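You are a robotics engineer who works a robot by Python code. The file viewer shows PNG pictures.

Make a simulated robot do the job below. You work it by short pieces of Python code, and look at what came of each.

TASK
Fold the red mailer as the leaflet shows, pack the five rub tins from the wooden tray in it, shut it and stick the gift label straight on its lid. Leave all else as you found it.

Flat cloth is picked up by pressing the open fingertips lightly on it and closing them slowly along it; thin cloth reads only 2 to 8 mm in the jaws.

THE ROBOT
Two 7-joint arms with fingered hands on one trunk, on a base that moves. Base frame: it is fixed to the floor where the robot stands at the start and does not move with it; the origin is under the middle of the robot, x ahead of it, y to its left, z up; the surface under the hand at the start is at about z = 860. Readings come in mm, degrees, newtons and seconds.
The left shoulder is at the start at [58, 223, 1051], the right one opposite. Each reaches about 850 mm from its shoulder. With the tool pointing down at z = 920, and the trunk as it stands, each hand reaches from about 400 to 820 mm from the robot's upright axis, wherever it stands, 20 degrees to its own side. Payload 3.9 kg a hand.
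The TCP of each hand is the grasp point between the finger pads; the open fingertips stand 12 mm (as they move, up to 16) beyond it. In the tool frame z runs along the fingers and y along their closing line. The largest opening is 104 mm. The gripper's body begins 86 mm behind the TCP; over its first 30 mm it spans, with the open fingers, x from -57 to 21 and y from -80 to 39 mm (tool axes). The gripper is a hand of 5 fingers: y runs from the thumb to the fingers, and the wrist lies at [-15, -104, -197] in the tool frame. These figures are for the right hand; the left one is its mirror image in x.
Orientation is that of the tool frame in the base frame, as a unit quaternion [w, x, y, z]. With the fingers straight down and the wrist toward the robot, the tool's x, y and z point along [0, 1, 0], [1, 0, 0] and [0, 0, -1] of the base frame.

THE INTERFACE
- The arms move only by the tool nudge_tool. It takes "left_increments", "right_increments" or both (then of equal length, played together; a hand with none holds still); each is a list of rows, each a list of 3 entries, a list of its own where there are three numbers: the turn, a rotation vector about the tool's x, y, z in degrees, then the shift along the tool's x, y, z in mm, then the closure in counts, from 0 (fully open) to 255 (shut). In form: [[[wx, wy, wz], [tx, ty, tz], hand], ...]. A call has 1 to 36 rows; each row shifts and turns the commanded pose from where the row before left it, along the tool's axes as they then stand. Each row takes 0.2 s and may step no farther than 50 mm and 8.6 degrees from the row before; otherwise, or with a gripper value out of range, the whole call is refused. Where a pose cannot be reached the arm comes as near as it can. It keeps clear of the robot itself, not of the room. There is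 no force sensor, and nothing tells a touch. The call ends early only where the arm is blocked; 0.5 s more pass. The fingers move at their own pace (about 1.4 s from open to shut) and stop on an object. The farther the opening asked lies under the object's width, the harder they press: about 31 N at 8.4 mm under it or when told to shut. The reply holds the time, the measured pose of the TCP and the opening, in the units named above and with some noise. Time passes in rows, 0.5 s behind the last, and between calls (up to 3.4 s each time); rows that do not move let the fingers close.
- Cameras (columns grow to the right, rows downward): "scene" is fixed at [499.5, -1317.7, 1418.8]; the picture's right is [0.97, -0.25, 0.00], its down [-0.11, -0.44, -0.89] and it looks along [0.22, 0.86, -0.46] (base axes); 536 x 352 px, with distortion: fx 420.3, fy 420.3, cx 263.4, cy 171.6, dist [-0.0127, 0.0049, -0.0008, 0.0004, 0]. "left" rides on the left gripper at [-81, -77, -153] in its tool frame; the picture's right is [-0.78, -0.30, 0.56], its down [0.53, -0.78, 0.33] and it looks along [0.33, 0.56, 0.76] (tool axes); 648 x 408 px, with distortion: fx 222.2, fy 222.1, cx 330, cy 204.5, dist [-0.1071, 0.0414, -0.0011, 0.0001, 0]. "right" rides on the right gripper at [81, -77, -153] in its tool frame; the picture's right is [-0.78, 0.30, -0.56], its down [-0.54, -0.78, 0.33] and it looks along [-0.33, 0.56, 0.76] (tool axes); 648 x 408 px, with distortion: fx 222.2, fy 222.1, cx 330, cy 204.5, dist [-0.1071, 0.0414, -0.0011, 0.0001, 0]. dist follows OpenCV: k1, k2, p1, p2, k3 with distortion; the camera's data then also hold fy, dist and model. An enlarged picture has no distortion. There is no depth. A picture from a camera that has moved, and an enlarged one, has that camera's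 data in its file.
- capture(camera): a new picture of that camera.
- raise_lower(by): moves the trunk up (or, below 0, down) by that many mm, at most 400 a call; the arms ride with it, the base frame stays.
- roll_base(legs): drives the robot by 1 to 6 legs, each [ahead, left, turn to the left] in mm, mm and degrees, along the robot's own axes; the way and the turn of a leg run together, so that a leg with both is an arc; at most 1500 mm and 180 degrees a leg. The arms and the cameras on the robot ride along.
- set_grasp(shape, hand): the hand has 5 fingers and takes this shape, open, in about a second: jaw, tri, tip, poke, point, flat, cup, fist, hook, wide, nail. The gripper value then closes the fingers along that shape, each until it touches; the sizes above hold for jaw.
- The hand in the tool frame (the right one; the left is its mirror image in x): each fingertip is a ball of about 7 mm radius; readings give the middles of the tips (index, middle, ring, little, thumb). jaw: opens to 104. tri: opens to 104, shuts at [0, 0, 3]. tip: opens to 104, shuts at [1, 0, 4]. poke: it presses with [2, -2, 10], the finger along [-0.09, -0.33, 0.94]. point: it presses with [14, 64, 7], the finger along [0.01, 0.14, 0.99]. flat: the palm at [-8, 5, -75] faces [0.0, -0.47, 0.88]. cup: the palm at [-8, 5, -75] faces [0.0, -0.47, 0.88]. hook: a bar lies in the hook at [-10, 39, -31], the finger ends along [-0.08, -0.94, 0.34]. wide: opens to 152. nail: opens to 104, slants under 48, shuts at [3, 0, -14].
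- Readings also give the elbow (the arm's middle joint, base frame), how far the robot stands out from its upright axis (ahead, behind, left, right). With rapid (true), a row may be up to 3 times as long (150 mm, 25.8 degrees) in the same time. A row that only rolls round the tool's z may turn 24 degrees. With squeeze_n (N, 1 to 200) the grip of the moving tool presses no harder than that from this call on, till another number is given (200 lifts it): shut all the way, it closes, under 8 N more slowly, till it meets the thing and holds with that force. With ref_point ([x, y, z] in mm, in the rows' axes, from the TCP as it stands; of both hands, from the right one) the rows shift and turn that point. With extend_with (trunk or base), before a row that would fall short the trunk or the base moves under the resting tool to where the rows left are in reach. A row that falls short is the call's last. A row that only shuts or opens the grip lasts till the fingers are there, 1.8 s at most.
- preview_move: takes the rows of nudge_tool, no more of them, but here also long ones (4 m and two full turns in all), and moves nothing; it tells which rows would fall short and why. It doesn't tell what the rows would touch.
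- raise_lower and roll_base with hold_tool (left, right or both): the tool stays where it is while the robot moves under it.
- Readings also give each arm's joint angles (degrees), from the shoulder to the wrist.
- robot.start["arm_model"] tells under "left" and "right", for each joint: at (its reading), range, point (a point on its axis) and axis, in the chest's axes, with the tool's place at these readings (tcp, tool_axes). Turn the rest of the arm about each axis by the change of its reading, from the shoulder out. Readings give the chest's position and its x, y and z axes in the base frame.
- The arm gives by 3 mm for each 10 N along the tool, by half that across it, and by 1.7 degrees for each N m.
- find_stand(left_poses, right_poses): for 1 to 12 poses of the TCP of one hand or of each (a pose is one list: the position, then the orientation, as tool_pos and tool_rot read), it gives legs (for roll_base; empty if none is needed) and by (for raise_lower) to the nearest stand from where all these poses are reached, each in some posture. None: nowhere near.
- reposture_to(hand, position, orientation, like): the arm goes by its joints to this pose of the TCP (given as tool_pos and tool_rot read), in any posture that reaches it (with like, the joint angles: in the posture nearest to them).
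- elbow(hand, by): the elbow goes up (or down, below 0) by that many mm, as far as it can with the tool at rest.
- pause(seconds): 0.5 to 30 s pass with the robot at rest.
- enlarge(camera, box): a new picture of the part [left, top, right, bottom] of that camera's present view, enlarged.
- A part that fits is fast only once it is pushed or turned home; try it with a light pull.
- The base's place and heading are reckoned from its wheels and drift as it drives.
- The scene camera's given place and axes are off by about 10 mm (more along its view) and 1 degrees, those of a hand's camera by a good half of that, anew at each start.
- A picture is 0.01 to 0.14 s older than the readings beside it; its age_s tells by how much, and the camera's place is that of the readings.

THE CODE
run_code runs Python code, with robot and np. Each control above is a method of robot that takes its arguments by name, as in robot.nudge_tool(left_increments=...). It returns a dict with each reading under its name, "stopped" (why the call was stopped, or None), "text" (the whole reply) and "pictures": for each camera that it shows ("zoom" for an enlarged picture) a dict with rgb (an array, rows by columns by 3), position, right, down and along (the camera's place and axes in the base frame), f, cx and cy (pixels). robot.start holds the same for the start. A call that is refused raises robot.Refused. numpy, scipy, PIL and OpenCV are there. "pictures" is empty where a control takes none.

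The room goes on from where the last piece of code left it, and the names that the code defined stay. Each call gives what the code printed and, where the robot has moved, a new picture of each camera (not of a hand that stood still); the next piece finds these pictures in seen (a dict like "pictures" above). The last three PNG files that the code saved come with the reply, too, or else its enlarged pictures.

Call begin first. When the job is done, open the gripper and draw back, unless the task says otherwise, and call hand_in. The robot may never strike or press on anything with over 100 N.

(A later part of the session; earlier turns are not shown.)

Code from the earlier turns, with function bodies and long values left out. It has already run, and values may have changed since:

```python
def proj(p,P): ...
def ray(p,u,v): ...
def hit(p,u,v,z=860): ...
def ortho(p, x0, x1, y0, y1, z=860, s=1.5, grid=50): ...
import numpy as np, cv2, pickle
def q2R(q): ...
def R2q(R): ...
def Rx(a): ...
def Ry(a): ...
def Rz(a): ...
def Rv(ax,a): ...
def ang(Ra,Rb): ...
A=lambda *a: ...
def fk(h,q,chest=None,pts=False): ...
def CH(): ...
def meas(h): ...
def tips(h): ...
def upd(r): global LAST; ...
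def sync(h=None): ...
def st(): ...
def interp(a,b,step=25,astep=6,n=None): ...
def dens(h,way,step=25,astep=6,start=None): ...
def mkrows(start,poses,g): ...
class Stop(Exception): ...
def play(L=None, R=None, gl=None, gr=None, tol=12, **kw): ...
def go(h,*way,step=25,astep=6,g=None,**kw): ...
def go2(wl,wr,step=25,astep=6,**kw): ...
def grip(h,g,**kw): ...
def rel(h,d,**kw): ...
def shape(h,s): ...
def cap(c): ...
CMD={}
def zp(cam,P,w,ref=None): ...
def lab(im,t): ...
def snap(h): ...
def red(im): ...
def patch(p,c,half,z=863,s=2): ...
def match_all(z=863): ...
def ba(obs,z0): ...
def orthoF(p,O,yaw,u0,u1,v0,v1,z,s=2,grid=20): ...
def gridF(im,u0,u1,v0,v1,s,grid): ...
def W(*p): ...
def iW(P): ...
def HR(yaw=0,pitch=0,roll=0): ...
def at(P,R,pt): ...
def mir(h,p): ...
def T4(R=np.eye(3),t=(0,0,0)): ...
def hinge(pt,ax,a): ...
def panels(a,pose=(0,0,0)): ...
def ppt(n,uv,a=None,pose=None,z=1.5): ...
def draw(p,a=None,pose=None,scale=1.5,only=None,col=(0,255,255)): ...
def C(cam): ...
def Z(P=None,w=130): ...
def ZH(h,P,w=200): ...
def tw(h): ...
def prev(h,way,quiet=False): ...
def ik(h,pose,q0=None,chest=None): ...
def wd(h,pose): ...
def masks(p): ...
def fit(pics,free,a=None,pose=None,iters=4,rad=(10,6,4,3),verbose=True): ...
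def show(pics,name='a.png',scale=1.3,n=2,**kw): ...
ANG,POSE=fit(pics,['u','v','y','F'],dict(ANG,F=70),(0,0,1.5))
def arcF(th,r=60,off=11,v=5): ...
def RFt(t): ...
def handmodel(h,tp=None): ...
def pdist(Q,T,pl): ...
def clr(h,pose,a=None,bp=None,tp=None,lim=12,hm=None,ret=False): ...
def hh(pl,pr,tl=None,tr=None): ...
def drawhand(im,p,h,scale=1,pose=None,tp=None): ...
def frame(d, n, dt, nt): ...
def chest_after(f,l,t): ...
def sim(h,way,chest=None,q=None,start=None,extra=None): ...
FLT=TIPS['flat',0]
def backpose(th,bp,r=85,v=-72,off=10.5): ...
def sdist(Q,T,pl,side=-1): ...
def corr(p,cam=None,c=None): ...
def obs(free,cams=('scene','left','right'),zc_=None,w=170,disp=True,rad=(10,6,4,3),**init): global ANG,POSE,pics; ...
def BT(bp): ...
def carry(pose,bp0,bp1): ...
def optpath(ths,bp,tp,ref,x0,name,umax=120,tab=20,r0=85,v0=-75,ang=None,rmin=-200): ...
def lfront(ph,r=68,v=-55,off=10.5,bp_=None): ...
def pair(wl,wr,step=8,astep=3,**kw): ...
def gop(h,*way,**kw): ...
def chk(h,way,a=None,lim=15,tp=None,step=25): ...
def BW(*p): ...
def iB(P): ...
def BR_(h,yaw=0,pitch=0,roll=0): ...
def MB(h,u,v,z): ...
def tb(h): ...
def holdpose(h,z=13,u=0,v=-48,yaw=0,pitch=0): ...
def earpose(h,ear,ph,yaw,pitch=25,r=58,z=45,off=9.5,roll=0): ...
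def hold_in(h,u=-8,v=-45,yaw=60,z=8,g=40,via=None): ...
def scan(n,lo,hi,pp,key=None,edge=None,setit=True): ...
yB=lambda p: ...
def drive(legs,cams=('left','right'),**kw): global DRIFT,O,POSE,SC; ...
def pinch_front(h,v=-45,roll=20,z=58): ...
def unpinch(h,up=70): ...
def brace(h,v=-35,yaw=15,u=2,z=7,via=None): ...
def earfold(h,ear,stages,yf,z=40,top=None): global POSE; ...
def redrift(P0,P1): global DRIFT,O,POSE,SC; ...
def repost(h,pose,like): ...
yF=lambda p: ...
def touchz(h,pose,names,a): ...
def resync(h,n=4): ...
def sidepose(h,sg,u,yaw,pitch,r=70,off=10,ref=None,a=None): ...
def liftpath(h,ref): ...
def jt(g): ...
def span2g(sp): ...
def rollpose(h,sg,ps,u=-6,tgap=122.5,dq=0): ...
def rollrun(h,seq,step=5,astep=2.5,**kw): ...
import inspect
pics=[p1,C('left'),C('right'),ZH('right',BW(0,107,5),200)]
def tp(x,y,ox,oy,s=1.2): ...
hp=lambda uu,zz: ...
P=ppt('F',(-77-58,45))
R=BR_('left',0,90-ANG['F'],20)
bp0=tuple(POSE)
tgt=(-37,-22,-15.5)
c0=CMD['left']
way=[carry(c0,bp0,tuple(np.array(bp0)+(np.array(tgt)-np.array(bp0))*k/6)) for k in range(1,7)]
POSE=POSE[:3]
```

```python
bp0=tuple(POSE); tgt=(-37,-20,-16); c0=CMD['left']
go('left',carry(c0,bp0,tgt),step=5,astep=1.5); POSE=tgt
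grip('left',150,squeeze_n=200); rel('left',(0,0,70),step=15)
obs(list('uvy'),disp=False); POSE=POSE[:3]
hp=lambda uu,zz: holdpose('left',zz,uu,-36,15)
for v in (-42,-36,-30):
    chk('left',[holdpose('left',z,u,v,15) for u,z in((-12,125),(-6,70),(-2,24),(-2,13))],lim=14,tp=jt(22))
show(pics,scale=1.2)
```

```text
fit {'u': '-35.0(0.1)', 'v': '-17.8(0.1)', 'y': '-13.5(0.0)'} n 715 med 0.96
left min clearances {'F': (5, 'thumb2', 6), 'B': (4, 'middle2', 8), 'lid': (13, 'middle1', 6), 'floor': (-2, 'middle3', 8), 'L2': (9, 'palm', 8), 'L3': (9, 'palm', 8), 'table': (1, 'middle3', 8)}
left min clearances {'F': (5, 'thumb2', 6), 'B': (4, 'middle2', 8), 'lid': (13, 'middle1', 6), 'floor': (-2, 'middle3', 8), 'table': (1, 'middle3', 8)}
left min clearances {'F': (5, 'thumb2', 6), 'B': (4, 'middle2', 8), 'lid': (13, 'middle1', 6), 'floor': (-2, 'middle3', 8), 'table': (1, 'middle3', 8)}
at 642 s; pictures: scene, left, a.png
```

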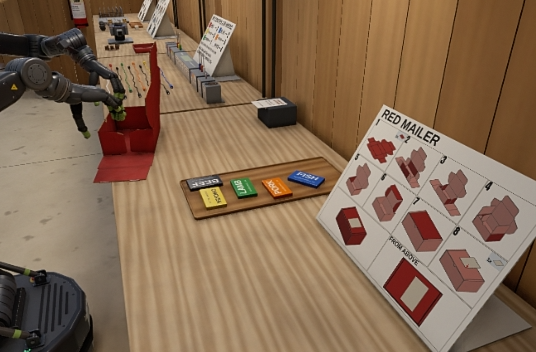

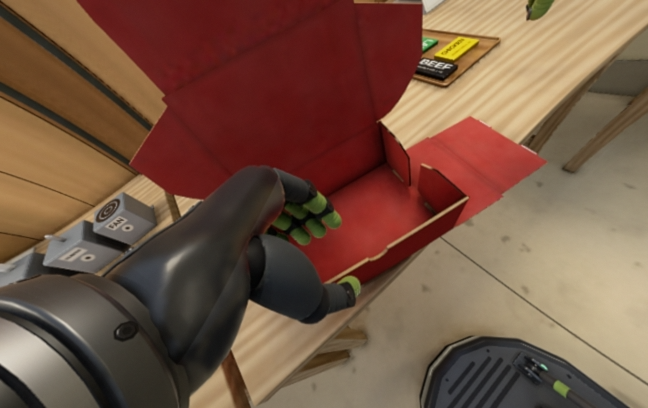

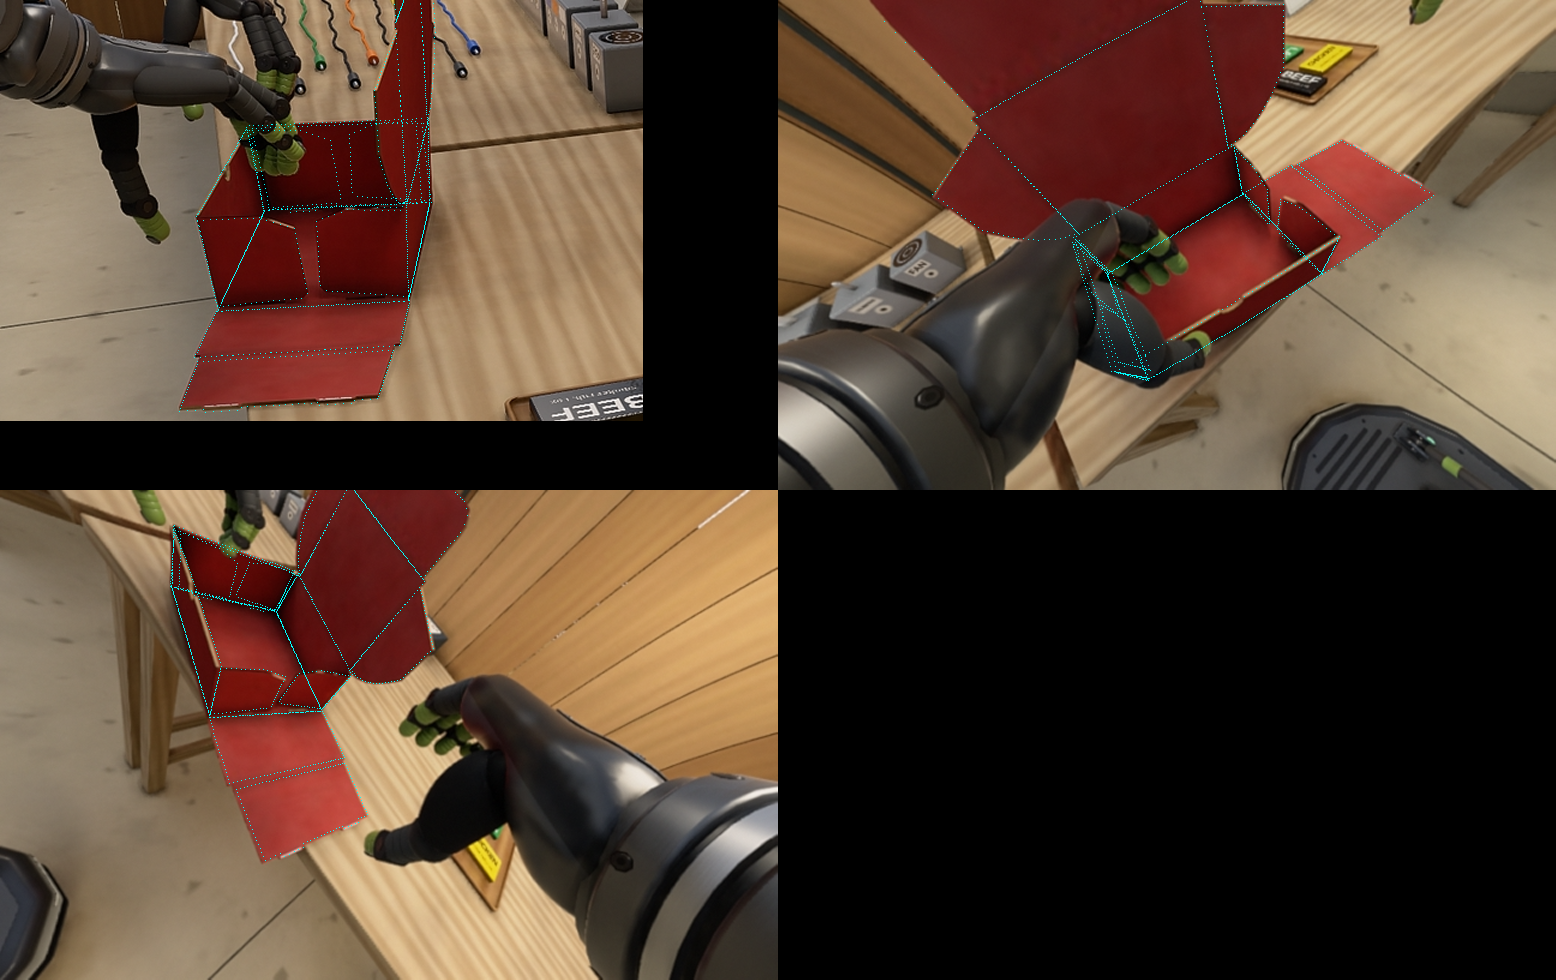

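```python
hp=lambda uu,zz: holdpose('left',zz,uu,-40,15)
way=[hp(-30,150),hp(-12,125)]
chk('left',way,lim=12); gop('left',*way,g=70,step=20)
gop('left',hp(-6,70),hp(-2,24),step=18); grip('left',22); go('left',hp(-2,7),step=4); tb('left')
obs(list('uvy'),disp=False); POSE=POSE[:3]
print(FLT)
sg,LP=liftpath('right',FLT[1])
for s,p in zip(sg,LP):
    print(s,np.round(iW(p[0])),clr('right',p,dict(ANG,R=max(s,0)),tp=FLT,lim=14,ret=True) if False else {k:(round(v[0]),v[1]) for k,v in clr('right',p,dict(ANG,R=max(s,0)),tp=FLT,ret=True).items() if v[0]<14})
show(pics,scale=1.2)
```

```text
left min clearances {}
left tips B [[52.0, 20.0, 12.0], [57.0, 36.0, 13.0], [60.0, 52.0, 15.0], [61.0, 68.0, 32.0], [-53.0, 54.0, 10.0]] err [ 2.  -0.4  7.3] aerr 1.0
fit {'u': '-34.5(0.1)', 'v': '-17.9(0.2)', 'y': '-13.8(0.0)'} n 585 med 0.99
[[ 11.   93.1 -20.5]
 [ -9.7 106.3 -18.7]
 [-32.3  98.4 -23.2]
 [-55.4  74.6 -36.8]
 [ 39.9  56.9 -46.6]]
-12 [-207. -215.  -94.] {'R': (13, 'middle2'), 'R2': (13, 'middle2'), 'R3': (14, 'middle2'), 'table': (-2, 'ring3')}
0 [-208. -218.  -80.] {'R': (-1, 'middle2'), 'R2': (-1, 'middle2'), 'R3': (0, 'middle2'), 'table': (-1, 'ring3')}
10 [-208. -224.  -65.] {'R': (1, 'middle2'), 'R2': (1, 'middle2'), 'R3': (2, 'middle2'), 'table': (-2, 'ring3')}
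20 [-207. -227.  -50.] {'R': (2, 'middle3'), 'R2': (3, 'middle2'), 'R3': (5, 'middle2'), 'table': (6, 'ring3')}
35 [-199. -229.  -30.] {'R': (2, 'middle3'), 'R2': (7, 'middle3'), 'R3': (9, 'middle2')}
50 [-190. -227.  -13.] {'R': (1, 'middle3'), 'R2': (8, 'middle3'), 'R3': (13, 'middle2')}
65 [-179. -221.    1.] {'R': (1, 'middle3'), 'R2': (10, 'middle3')}
80 [-167. -212.   11.] {'R': (0, 'middle3'), 'R2': (9, 'middle3')}
90 [-159. -205.   16.] {'F': (13, 'index3'), 'FR': (4, 'middle3'), 'R': (0, 'middle3'), 'R2': (9, 'middle3')}
at 648 s; pictures: scene, left, a.png
```

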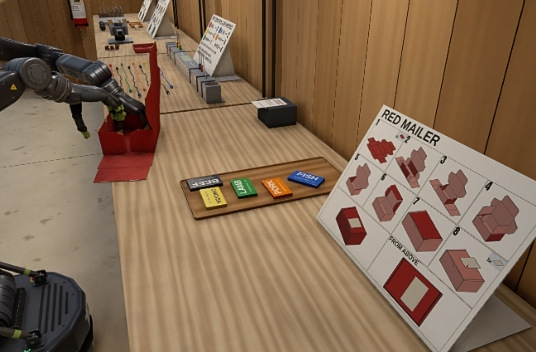

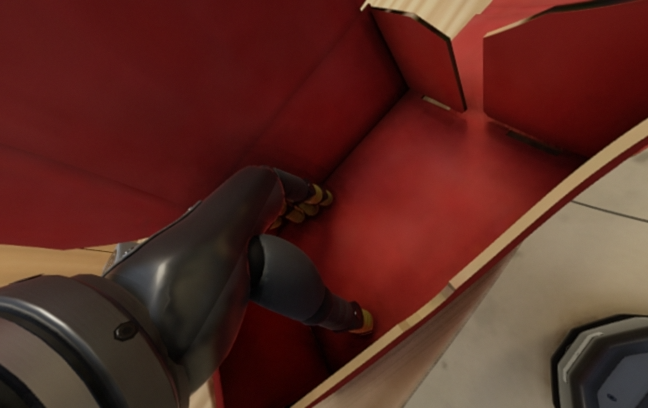

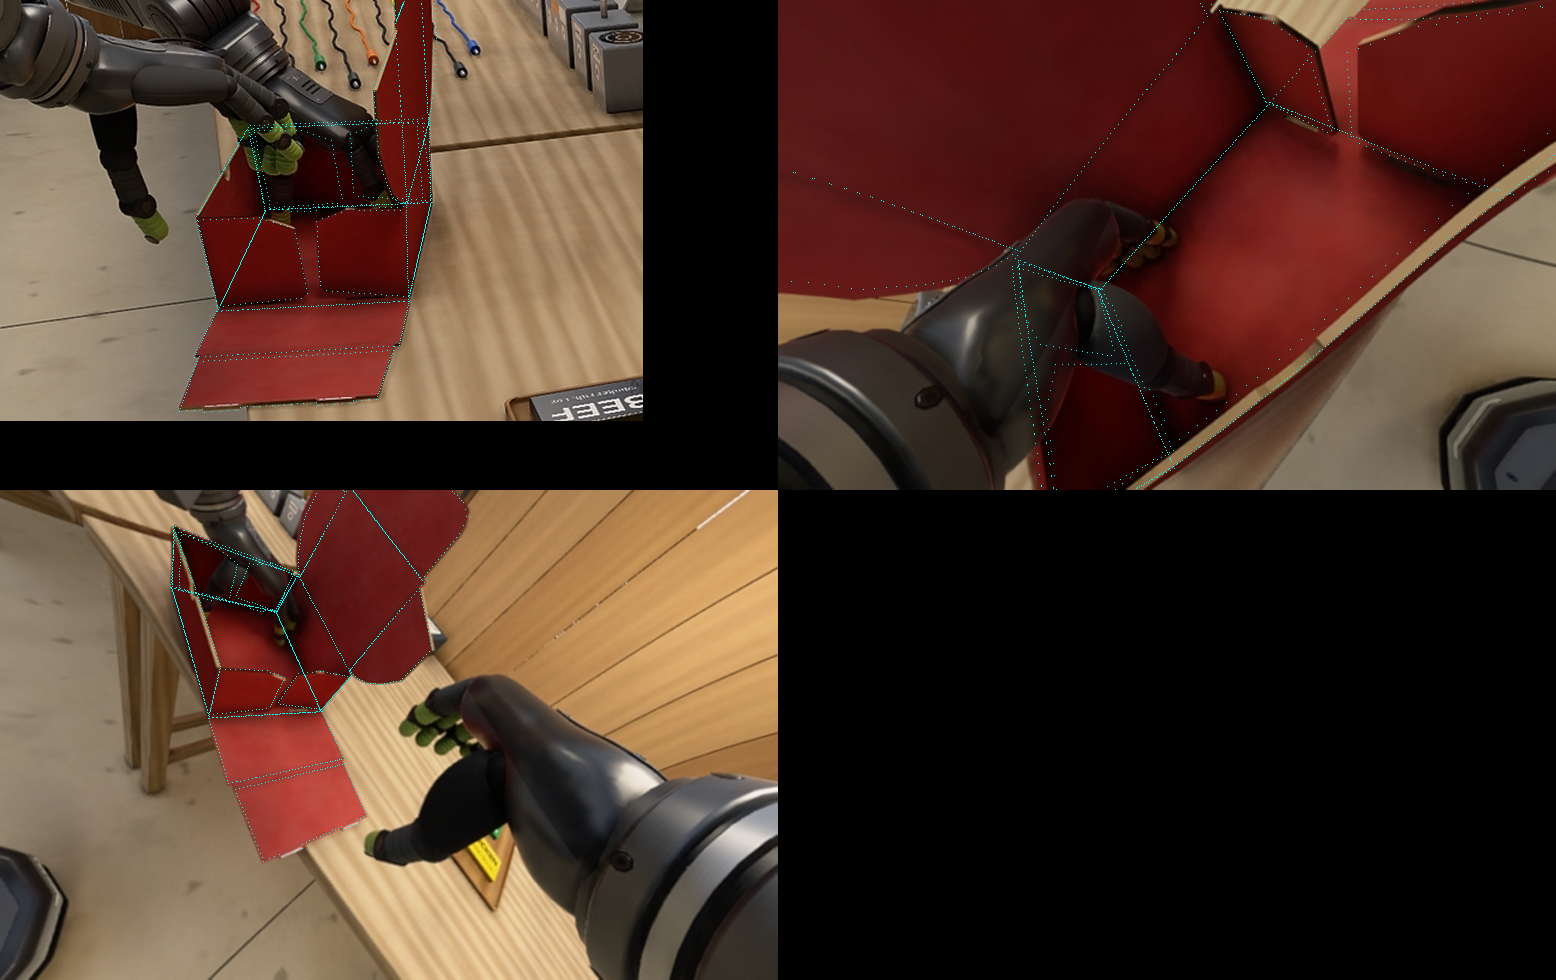

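```python
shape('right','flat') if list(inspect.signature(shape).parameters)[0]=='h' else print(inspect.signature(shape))
ref=FLT[1]
sg=[-12,0,10,20,35,50,65,80,90]
U=np.interp(sg,[0,10,20,90],[-64,-63,-59,-44]); Y=np.interp(sg,[0,20,60,90],[48,52,66,76]); Pt=np.interp(sg,[0,20,90],[30,26,20])
LP=[sidepose('right',s,u,y,p,r=68,off=np.interp(s,[20,90],[12,9.5]),ref=ref) for s,u,y,p in zip(sg,U,Y,Pt)]
way=[at(BW(-90,-225,90),BR_('right',62,22),ref),at(BW(-120,-215,15),BR_('right',60,26),ref),at(BW(-116,-200,-24),BR_('right',54,28),ref),LP[0]]
chk('right',way,tp=FLT,lim=20)
print(prev('right',way+LP[1:]))
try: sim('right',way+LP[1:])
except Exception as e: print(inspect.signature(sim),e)
```

```text
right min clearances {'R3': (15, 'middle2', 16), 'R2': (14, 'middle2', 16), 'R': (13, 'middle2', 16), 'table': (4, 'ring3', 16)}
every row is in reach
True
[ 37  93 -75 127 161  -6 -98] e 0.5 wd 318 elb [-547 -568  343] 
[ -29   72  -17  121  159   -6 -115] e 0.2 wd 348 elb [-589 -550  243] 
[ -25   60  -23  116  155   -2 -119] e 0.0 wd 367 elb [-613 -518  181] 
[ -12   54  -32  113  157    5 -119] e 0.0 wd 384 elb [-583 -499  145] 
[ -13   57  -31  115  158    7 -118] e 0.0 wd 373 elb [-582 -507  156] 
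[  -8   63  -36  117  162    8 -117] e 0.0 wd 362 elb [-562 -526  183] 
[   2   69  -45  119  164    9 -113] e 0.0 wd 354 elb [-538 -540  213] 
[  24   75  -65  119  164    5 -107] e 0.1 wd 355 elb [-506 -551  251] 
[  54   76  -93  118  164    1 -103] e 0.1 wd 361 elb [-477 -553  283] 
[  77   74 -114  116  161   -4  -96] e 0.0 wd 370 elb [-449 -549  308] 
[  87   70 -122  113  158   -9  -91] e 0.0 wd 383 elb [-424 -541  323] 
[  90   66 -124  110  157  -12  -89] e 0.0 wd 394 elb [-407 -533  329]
at 649 s; pictures: scene, right
```

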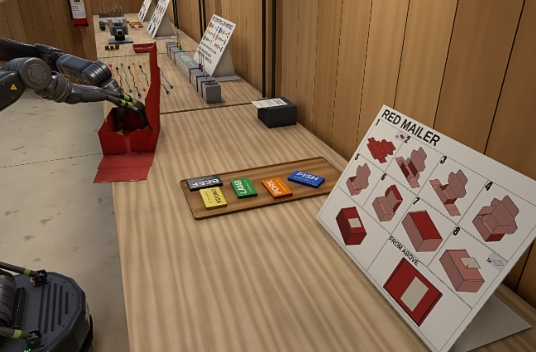

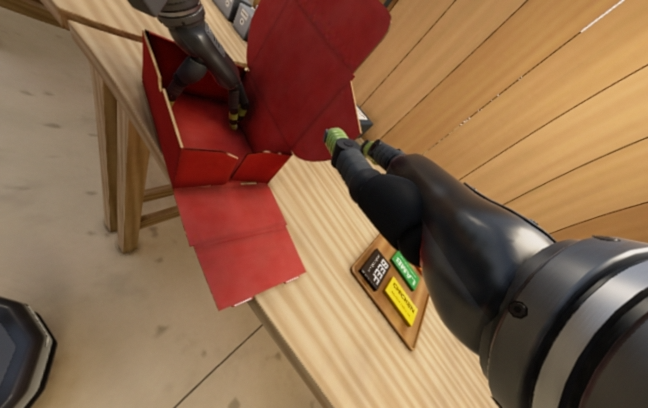

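```python
way=[at(BW(-55,-225,100),BR_('right',48,20),ref),at(BW(-98,-220,35),BR_('right',50,24),ref),at(BW(-116,-212,10),BR_('right',52,26),ref),at(BW(-116,-200,-24),BR_('right',52,28),ref),LP[0]]
chk('right',way,tp=FLT,lim=20)
sim('right',way)
```

```text
right min clearances {'R3': (15, 'middle2', 17), 'R': (13, 'middle2', 17), 'R2': (14, 'middle2', 17), 'table': (4, 'ring3', 17)}
[ -3  91 -33 134   3 -15  68] e 0.1 wd 283 elb [-537 -567  338] 
[-28  77 -20 129 -34 -11  85] e 0.1 wd 310 elb [-576 -557  264] 
[-30  68 -19 125 -39  -5  82] e 0.0 wd 329 elb [-604 -541  225] 
[-26  59 -22 117 -43  -1  78] e 0.0 wd 362 elb [-619 -514  177] 
[-10  56 -35 113 -39  -7  78] e 0.0 wd 383 elb [-576 -504  150]
at 649 s; pictures: none, as the robot has not moved
```

```python
print([j['range'] for j in robot.start['arm_model']['right']['joints']] if 'joints' in robot.start['arm_model']['right'] else robot.start['arm_model']['right'].keys())
way=[at(BW(-5,-195,125),BR_('right',65,15),ref),at(BW(-10,-195,85),BR_('right',82,18),ref),at(BW(-100,-215,35),BR_('right',72,22),ref),at(BW(-118,-212,10),BR_('right',64,24),ref),at(BW(-116,-200,-24),BR_('right',55,28),ref),LP[0]]
chk('right',way,tp=FLT,lim=20)
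sim('right',dens('right',way,40,12))
```

```text
dict_keys(['at', 'range', 'point', 'axis', 'slides', 'tcp', 'tool_axes'])
right min clearances {'R3': (15, 'little3', 13), 'R2': (14, 'middle2', 18), 'R': (13, 'middle2', 18), 'table': (4, 'ring3', 18)}
[ 21  72 -18 122  78 -49  -1] e 0.0 wd 343 elb [-499 -549  248] 
[ 17  71 -18 119  85 -46 -15] e 0.0 wd 355 elb [-505 -547  240] 
[ 14  69 -19 116  91 -47 -29] e 0.0 wd 369 elb [-507 -542  225] 
[ 16  63 -19 106 100 -54 -47] e 0.0 wd 410 elb [-495 -527  197] 
[ 20  57 -20  96 106 -63 -62] e 0.0 wd 452 elb [-476 -510  174] 
[  7  60 -15 103 107 -54 -62] e 0.0 wd 422 elb [-517 -521  179] 
[ -7  62  -8 110 107 -46 -64] e 0.0 wd 396 elb [-557 -527  185] 
[-21  61  -1 114 107 -39 -66] e 0.0 wd 376 elb [-596 -525  187] 
[-27  59  -1 117 104 -33 -65] e 0.0 wd 365 elb [-615 -518  182] 
[-31  56  -1 118 100 -28 -64] e 0.0 wd 357 elb [-634 -510  177] 
[-31  51  -4 117  96 -23 -64] e 0.0 wd 362 elb [-646 -493  157] 
[-31  46  -7 116  94 -18 -66] e 0.0 wd 370 elb [-659 -471  137] 
[-26  40  -8 114  81 -19 -55] e 0.0 wd 376 elb [-652 -448  111] 
[-23  33  -7 113  70 -22 -48] e 0.0 wd 384 elb [-646 -416   83]
at 649 s; pictures: none, as the robot has not moved
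```

```python
sim('right',dens('right',way,40,12)[-2:]+LP[1:]) if False else None
gop('right',*way[:4],step=25); st()
go('right',way[4],step=15); go('right',way[5],step=12); st(); tb('right')
sim('right',LP)
obs(list('uvy'),disp=True); POSE=POSE[:3]
```

```text
left pos [417.6 107.  872.8] err [ 1.42 -0.39  7.8 ] aerr 1.2 w 91.7 jaw q [67, 28, -79, 91, 45, -58, 40]
right pos [ 213.5 -195.9  805.9] err [ 0.57  1.77 -1.78] aerr 0.4 w 96.1 flat q [-30, 62, -6, 118, 108, -21, -69]
left pos [417.2 108.6 872.9] err [1.02 1.21 7.9 ] aerr 0.9 w 91.7 jaw q [68, 28, -80, 91, 45, -58, 41]
right pos [ 258.6 -145.4  762.5] err [-0.5   1.47 -1.78] aerr 0.4 w 96.1 flat q [-2, 61, -48, 112, 115, 13, -71]
right tips B [[-88.0, -171.0, -27.0], [-64.0, -177.0, -26.0], [-56.0, -197.0, -25.0], [-55.0, -233.0, -30.0], [-140.0, -185.0, -27.0]] err [-0.7  1.4 -1.8] aerr 0.4
[ -1  62 -48 113 116  13 -71] e 0.0 wd 384 elb [-547 -519  174] 
[  0  64 -49 115 119  14 -72] e 0.0 wd 373 elb [-544 -527  187] 
[  6  69 -54 117 127  13 -77] e 0.0 wd 362 elb [-530 -538  212] 
[ 16  73 -62 119 137  12 -83] e 0.0 wd 354 elb [-515 -546  234] 
[ 30  76 -73 119 145   6 -87] e 0.0 wd 355 elb [-500 -551  259] 
[ 54  77 -94 118 148   0 -86] e 0.1 wd 361 elb [-477 -552  284] 
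[  72   74 -108  116  143   -5  -79] e 0.0 wd 370 elb [-455 -549  302] 
[  79   71 -112  113  140  -11  -75] e 0.0 wd 383 elb [-434 -542  310] 
[  81   68 -113  110  140  -15  -74] e 0.0 wd 394 elb [-419 -536  312] 
fit {'u': '-33.8(0.1)', 'v': '-16.2(0.2)', 'y': '-13.7(0.0)'} n 505 med 0.87
at 656 s; pictures: scene, right, a.png
```

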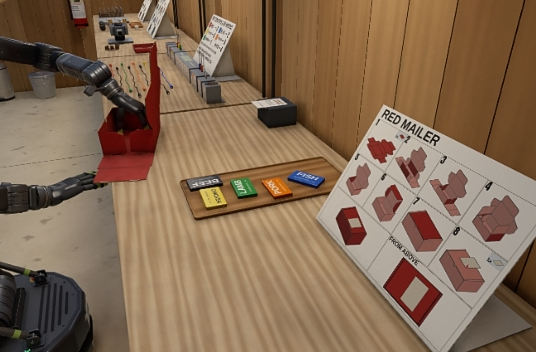

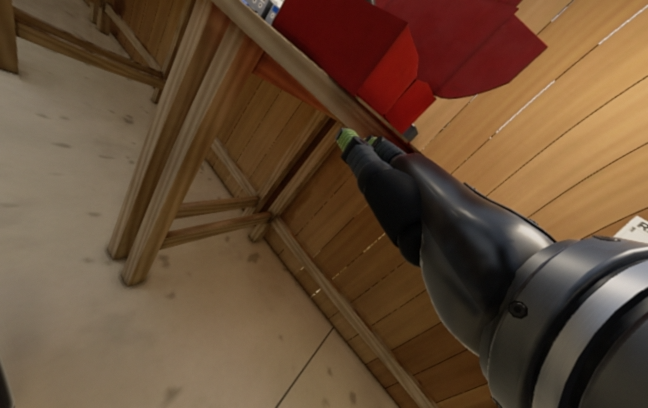

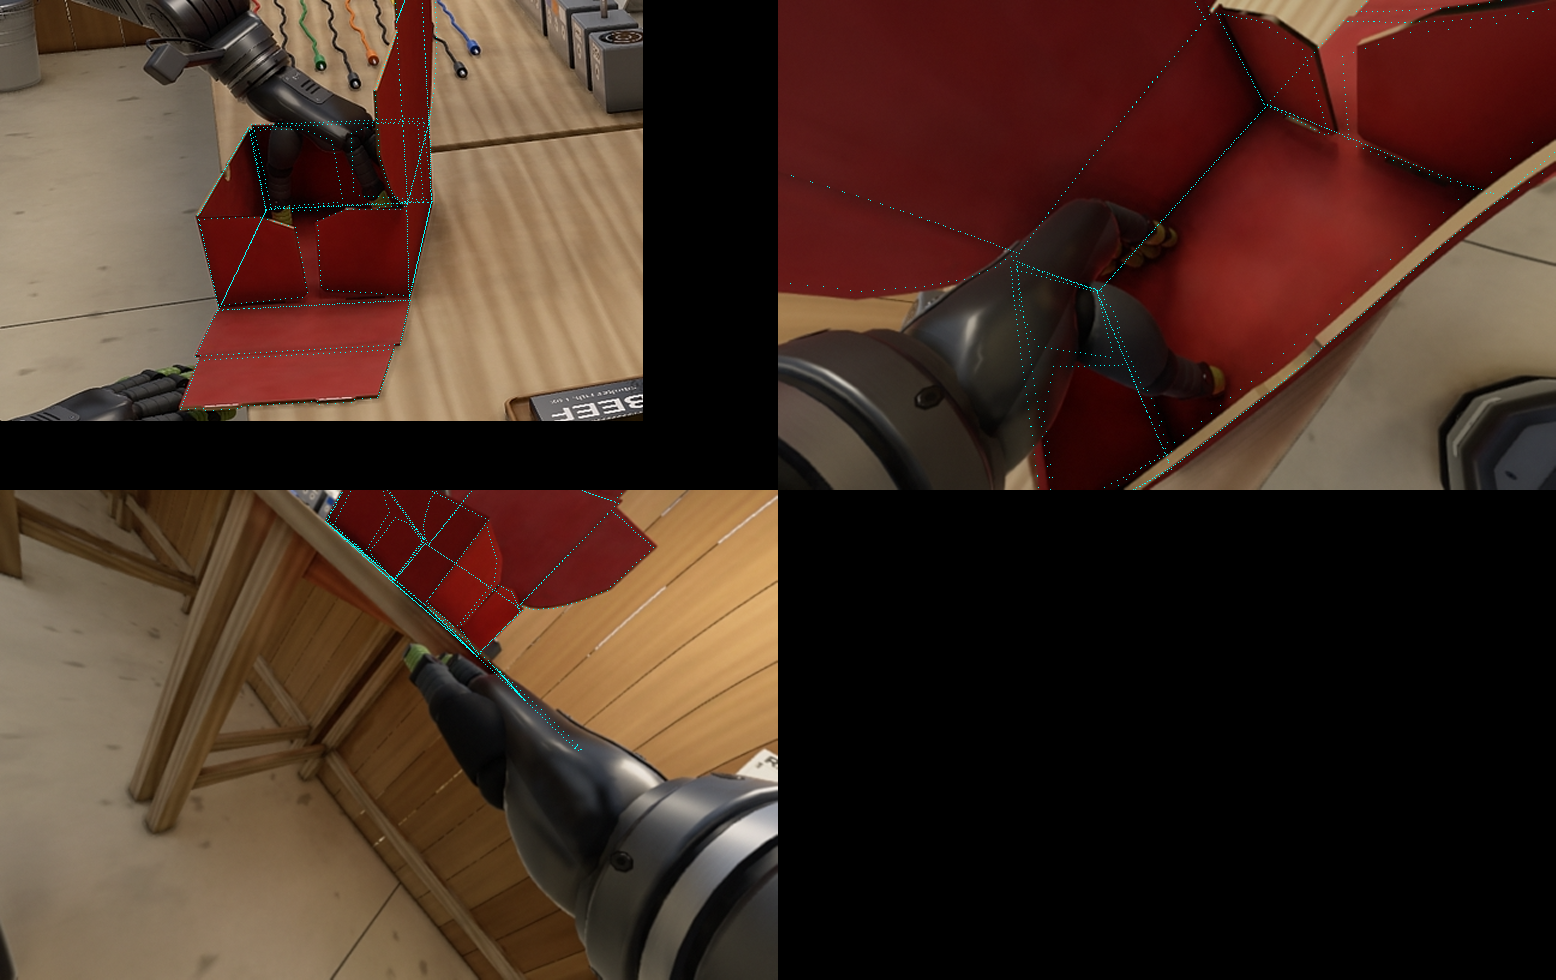

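```python
go('right',*LP[1:5],step=9,astep=4); tb('right'); ANG['R']=35
obs(list('uvy')+['R'],disp=False); POSE=POSE[:3]; pa=pics[0]
if abs(POSE[2]+13.7)<3:
    go('right',*LP[5:7],step=9,astep=4); tb('right'); ANG['R']=65
    obs(list('uvy')+['R'],disp=False); POSE=POSE[:3]
show(pics+[pa],scale=1.2); st()
```

```text
right tips B [[-82.0, -175.0, 26.0], [-58.0, -179.0, 21.0], [-43.0, -197.0, 29.0], [-37.0, -232.0, 28.0], [-128.0, -198.0, 33.0]] err [ 0.3 -0.1 -2.9] aerr 0.5
fit {'u': '-34.1(0.1)', 'v': '-17.3(0.2)', 'y': '-13.3(0.1)', 'R': '30.8(0.1)'} n 486 med 0.74
right tips B [[-73.0, -152.0, 63.0], [-50.0, -152.0, 52.0], [-33.0, -168.0, 58.0], [-22.0, -200.0, 58.0], [-117.0, -183.0, 64.0]] err [ 1.9  1.7 -1.9] aerr 0.4
fit {'u': '-34.2(0.1)', 'v': '-20.4(0.2)', 'y': '-13.0(0.1)', 'R': '68.7(0.2)'} n 431 med 1.15
left pos [418.1 107.6 874.4] err [1.92 0.21 9.4 ] aerr 1.1 w 90.3 jaw q [67, 28, -80, 91, 45, -58, 41]
right pos [ 294.4 -149.7  857.4] err [ 2.09  1.42 -1.95] aerr 0.4 w 0.0 flat q [69, 74, -106, 116, 142, -5, -79]
at 660 s; pictures: scene, right, a.png
```

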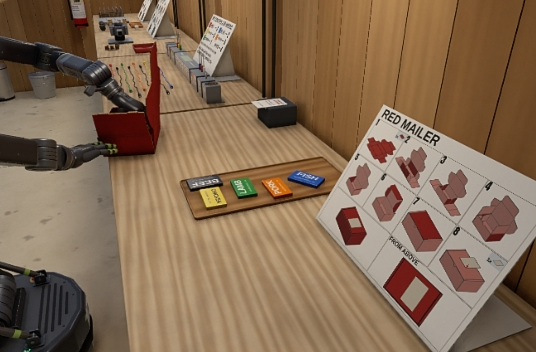

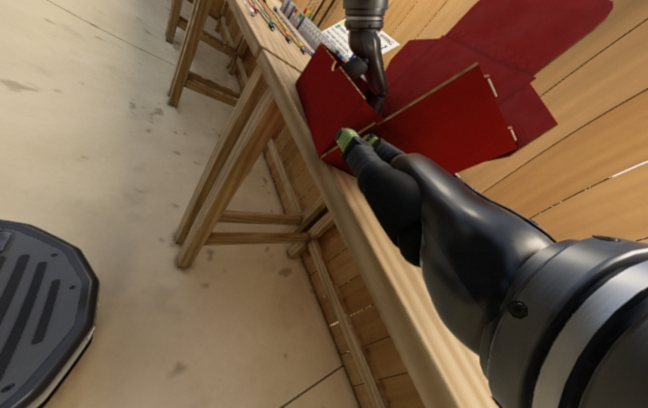

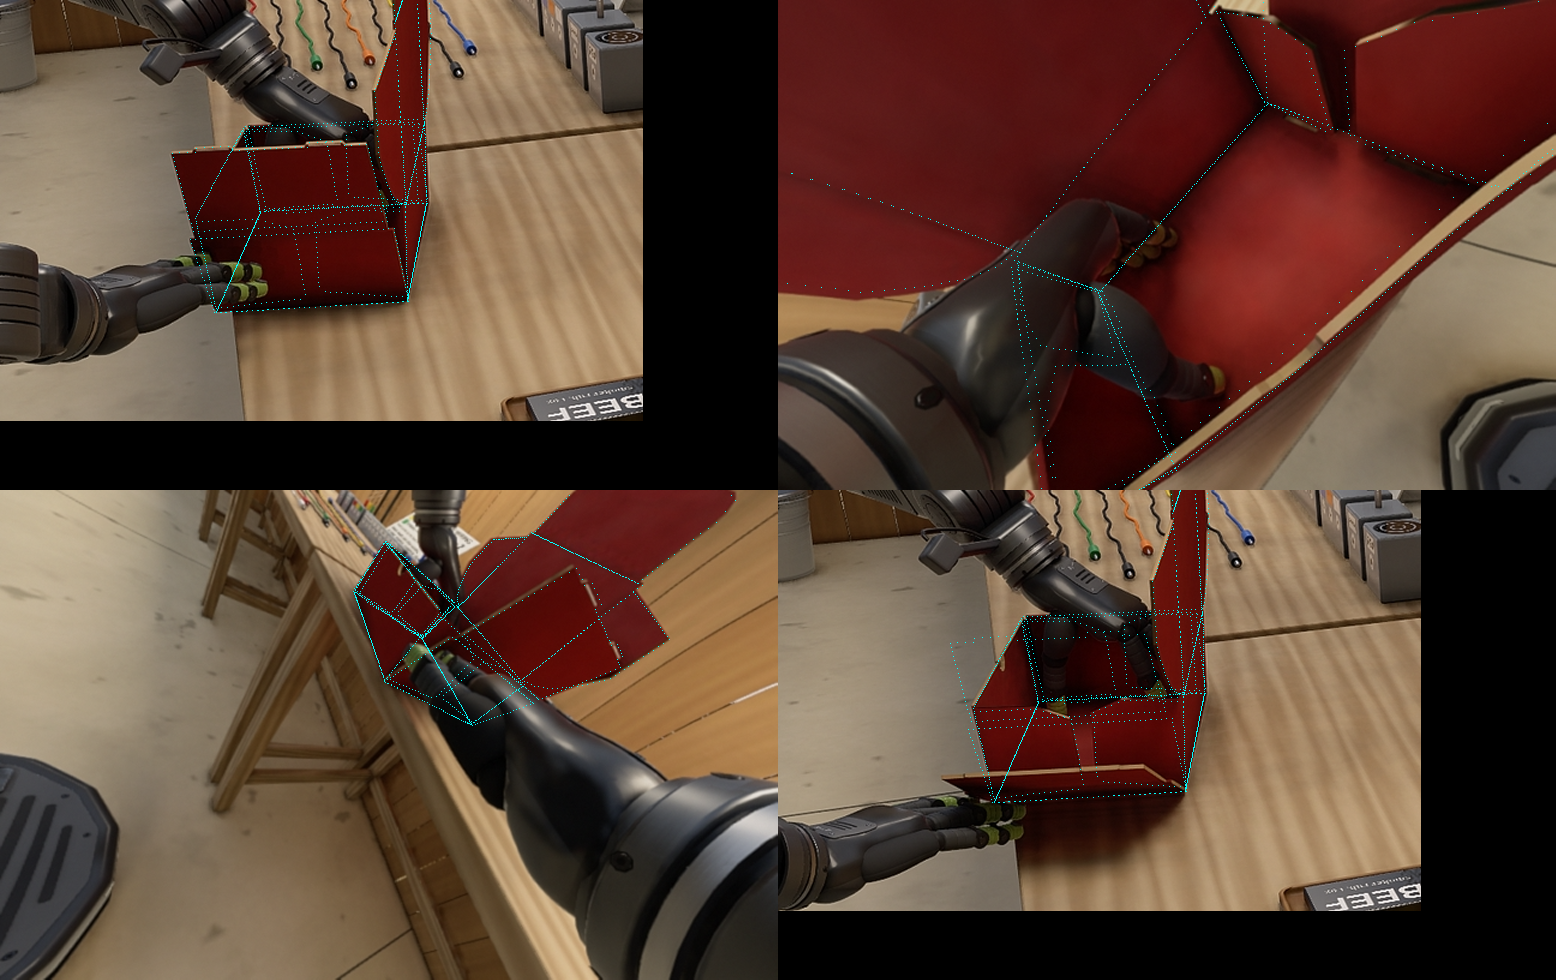

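```python
POSE=(-34.2,-18.5,-13.1)
LP=[sidepose('right',s,u,y,p,r=68,off=np.interp(s,[20,90],[12,9.5]),ref=ref) for s,u,y,p in zip(sg,U,Y,Pt)]
go('right',*LP[7:],step=7,astep=4); tb('right'); ANG['R']=88
upd(robot.pause(seconds=20))
obs(list('uvy')+['R'],disp=True); POSE=POSE[:3]; st()
```

```text
right tips B [[-66.0, -127.0, 74.0], [-43.0, -125.0, 72.0], [-23.0, -138.0, 72.0], [-8.0, -167.0, 72.0], [-104.0, -165.0, 80.0]] err [1.4 0.6 0.2] aerr 0.3
fit {'u': '-34.4(0.1)', 'v': '-17.3(0.3)', 'y': '-13.9(0.1)', 'R': '92.2(0.3)'} n 462 med 0.96
left pos [418.2 107.9 874.4] err [2.02 0.51 9.4 ] aerr 1.0 w 89.0 jaw q [67, 28, -80, 91, 45, -58, 41]
right pos [ 316.6 -133.6  873.5] err [ 1.97  0.41 -0.07] aerr 0.3 w 0.0 flat q [78, 69, -108, 109, 139, -16, -74]
at 682 s; pictures: scene, right, a.png
```

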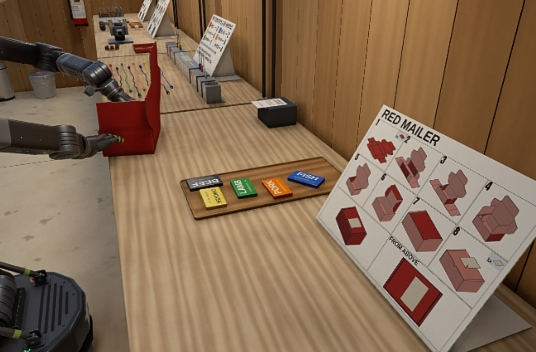

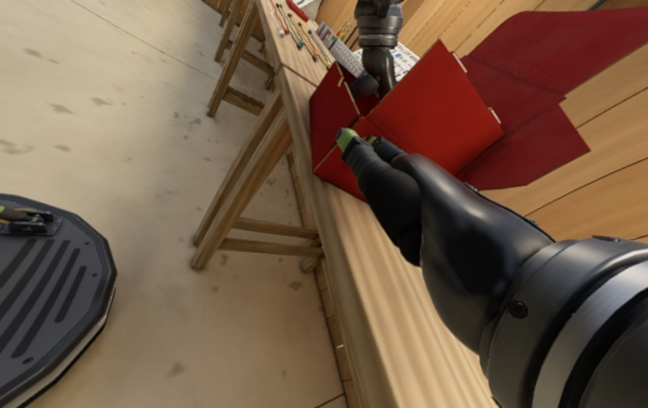

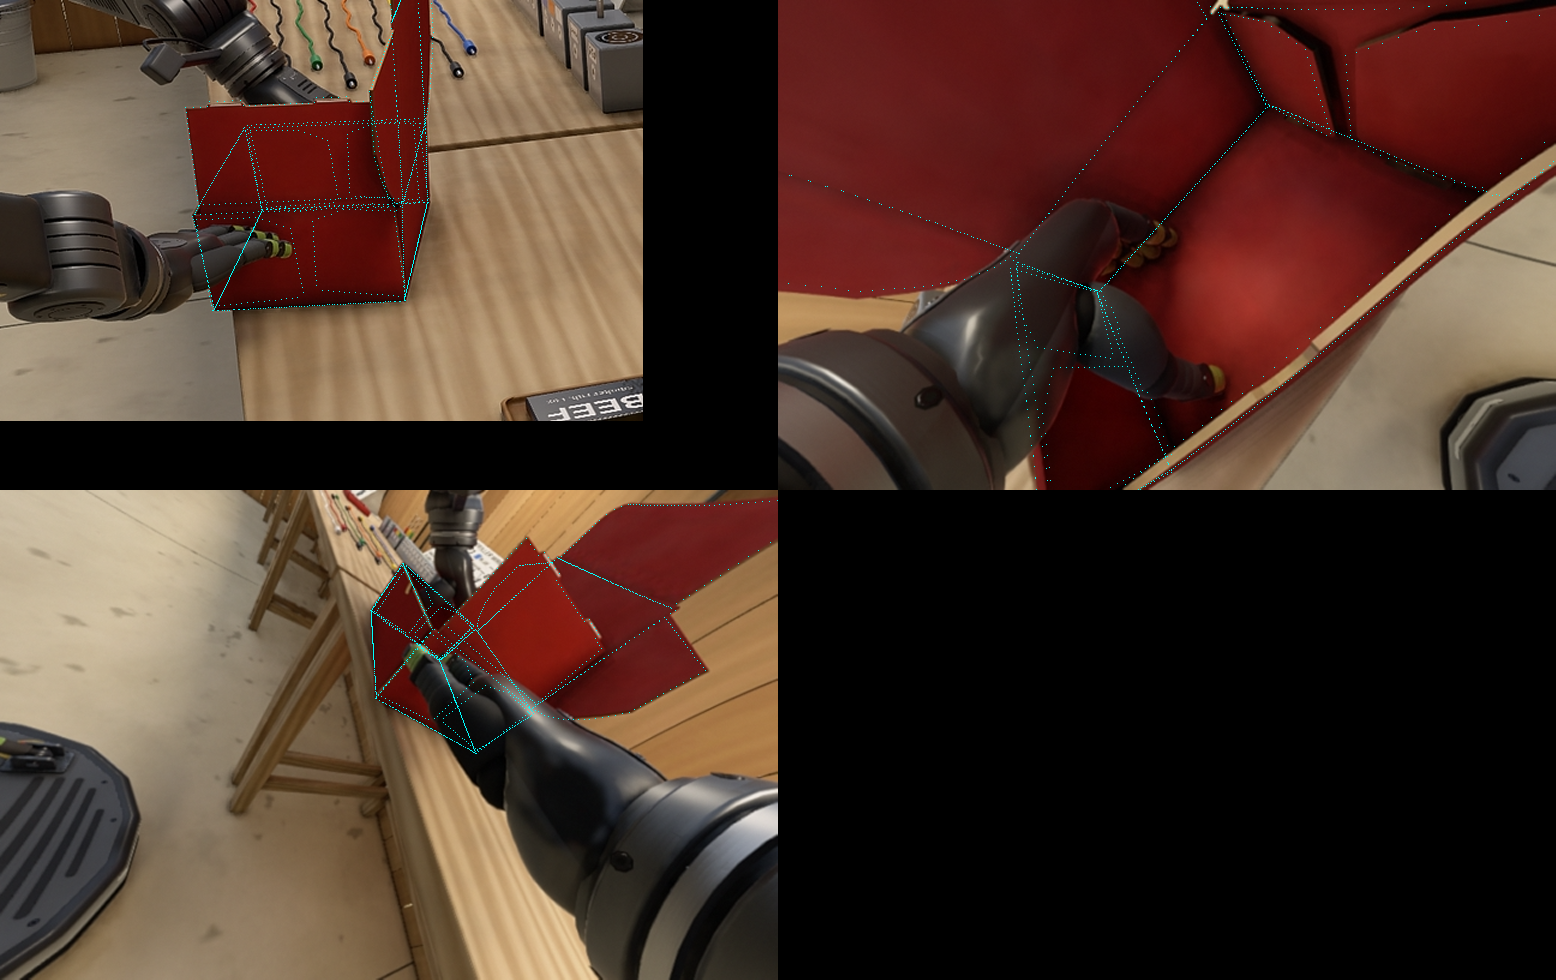

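```python
POSE=(-34.3,-17.5,-13.6)
R80=BR_('right',82,22)
way=[at(BW(-40,-140,72),BR_('right',78,20),ref),at(BW(-36,-175,70),R80,ref),at(BW(-30,-230,75),R80,ref)]
sim('right',way)
gop('right',*way,step=12); ANG['R']=67
obs(list('uvy')+['R'],disp=True); POSE=POSE[:3]; st()
p0,g0,a0,pt0=rollpose('right',ANG['R'],0,dq=45); print(np.round(iB(p0[0])),g0,pt0,np.round(iB(CMD['right'][0])))
sim('right',[p0]+[rollpose('right',*s)[0] for s in [(70,3),(78,14),(84,22),(90,30),(90,60),(90,90),(90,120),(90,150),(90,180)]])
```

```text
[  77   70 -106  107  142  -22  -78] e 0.0 wd 407 elb [-429 -541  306] 
[  71   72 -100   99  152  -33  -93] e 0.0 wd 439 elb [-442 -545  298] 
[ 70  77 -98  95 156 -42 -99] e 0.0 wd 457 elb [-465 -554  306] 
fit {'u': '-33.9(0.1)', 'v': '-16.1(0.3)', 'y': '-14.0(0.0)', 'R': '68.5(0.2)'} n 516 med 0.77
left pos [417.6 108.7 874. ] err [1.42 1.31 9.  ] aerr 0.9 w 88.5 jaw q [68, 28, -80, 91, 46, -58, 41]
right pos [ 323.6 -241.5  874.6] err [ 0.74  1.18 -1.24] aerr 0.1 w 0.0 flat q [64, 77, -90, 95, 153, -43, -97]
[  -6. -257.  106.] 39 56.631422142806294 [ -50. -321.   18.]
[  35   58  -44   76  164  -69 -103] e 0.0 wd 522 elb [-436 -510  194] 
[  38   54  -46   80  161  -61 -101] e 0.0 wd 509 elb [-420 -497  184] 
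[ 41  53 -49  83 157 -55 -97] e 0.0 wd 498 elb [-407 -491  186] 
[ 43  51 -51  85 155 -52 -95] e 0.0 wd 493 elb [-395 -484  186] 
[ 45  48 -53  84 153 -49 -94] e 0.0 wd 494 elb [-384 -473  181] 
[ 44  43 -54  82 152 -48 -96] e 0.0 wd 503 elb [-373 -453  165] 
[ 59  46 -70  86 135 -40 -75] e 0.0 wd 487 elb [-344 -462  216] 
[ 74  43 -85  88 117 -41 -52] e 0.0 wd 483 elb [-311 -450  265] 
[ 79  41 -92  87 109 -44 -43] e 0.0 wd 485 elb [-295 -438  285] 
[ 82  39 -95  86 105 -48 -37] e 0.0 wd 487 elb [-287 -430  297]
at 685 s; pictures: scene, right, a.png
```

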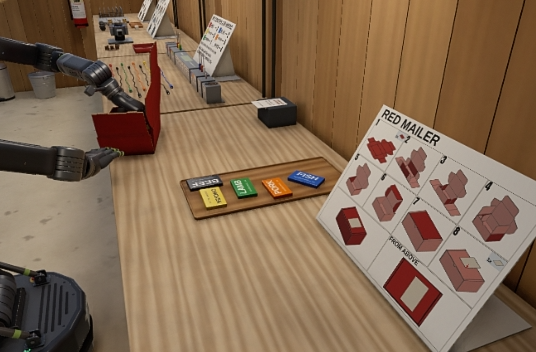

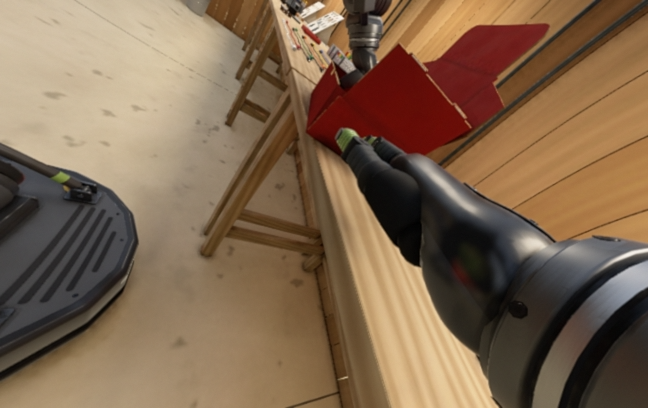

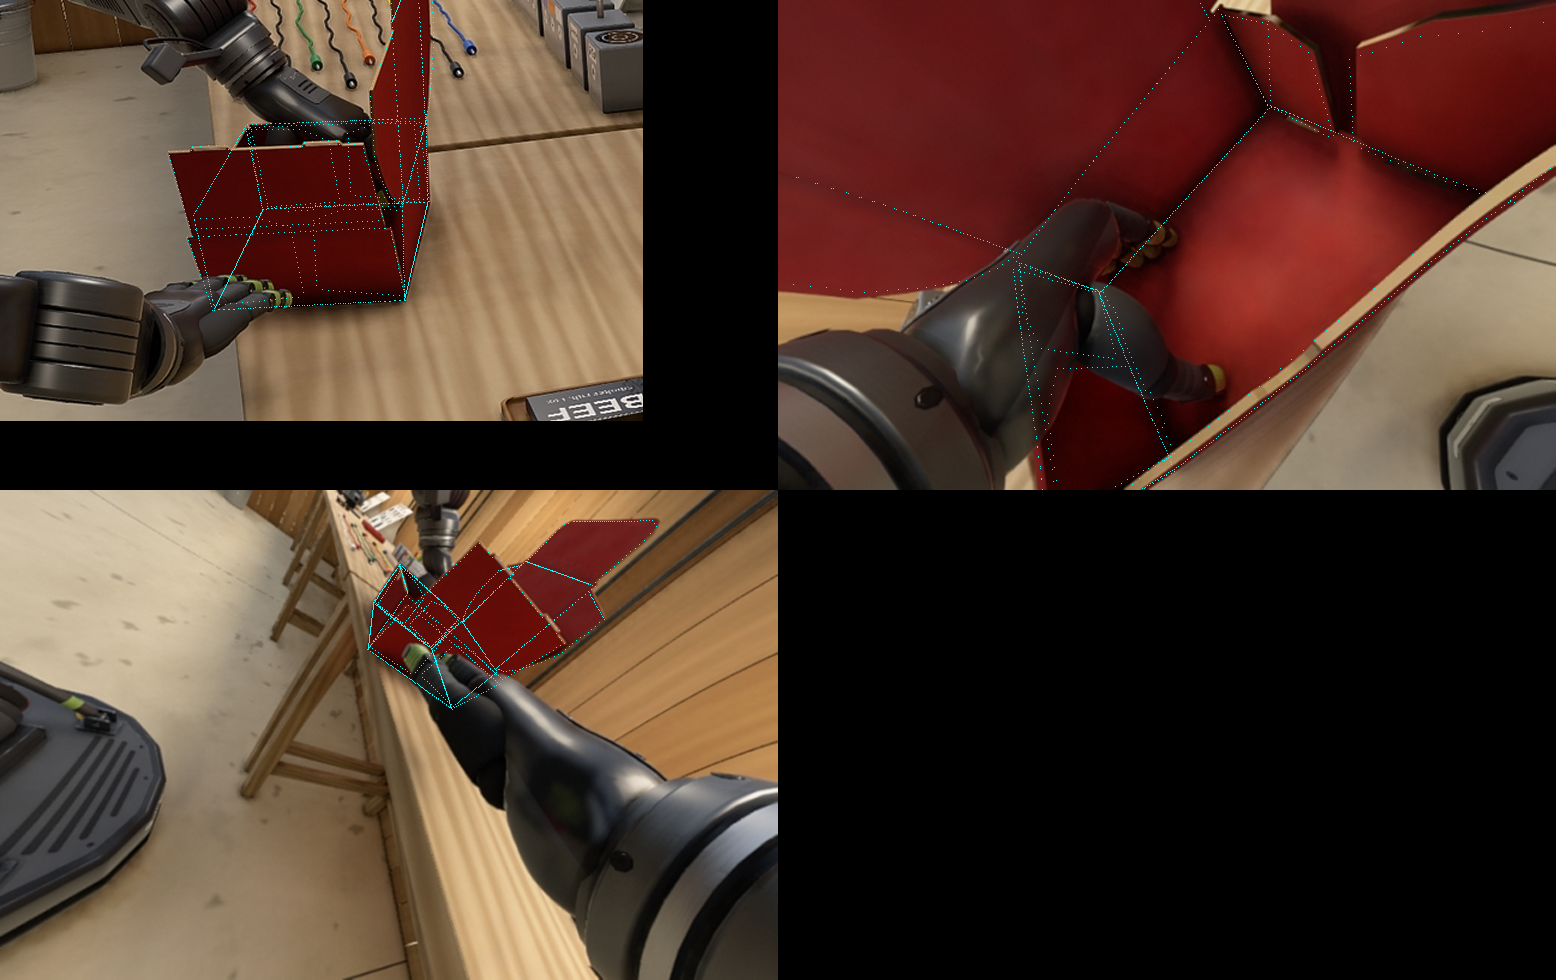

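```python
POSE=(-34.2,-17.2,-13.8)
gop('right',(BW(-25,-325,95),BR_('right',86,35)),(BW(-10,-305,112),BR_('right',90,54)),step=22)
shape('right','jaw'); grip('right',39)
p0,g0,a0,pt0=rollpose('right',ANG['R'],0,dq=45)
chk('right',[p0],lim=25); gop('right',p0,step=18)
rollrun('right',[(70,3),(78,14),(84,22),(90,30)]); tb('right')
ANG.update(R=88,R2=15,R3=15)
obs(list('uvy'),disp=True); POSE=POSE[:3]; st()
```

```text
right min clearances {}
right tips B [[-12.0, -88.0, 153.0], [7.0, -88.0, 152.0], [22.0, -91.0, 156.0], [37.0, -104.0, 166.0], [-6.0, -152.0, 72.0]] err [0.3 0.9 0.5] aerr 0.6
fit {'u': '-34.1(0.1)', 'v': '-16.0(0.3)', 'y': '-14.1(0.1)'} n 428 med 1.10
left pos [419.5 108.3 873.7] err [3.32 0.91 8.7 ] aerr 1.1 w 90.0 jaw q [67, 28, -80, 91, 45, -58, 41]
right pos [393.  -52.5 972.5] err [0.43 0.82 0.5 ] aerr 0.6 w 89.7 jaw q [33, 39, -30, 84, 132, -58, -82]
at 698 s; pictures: scene, right, a.png
```

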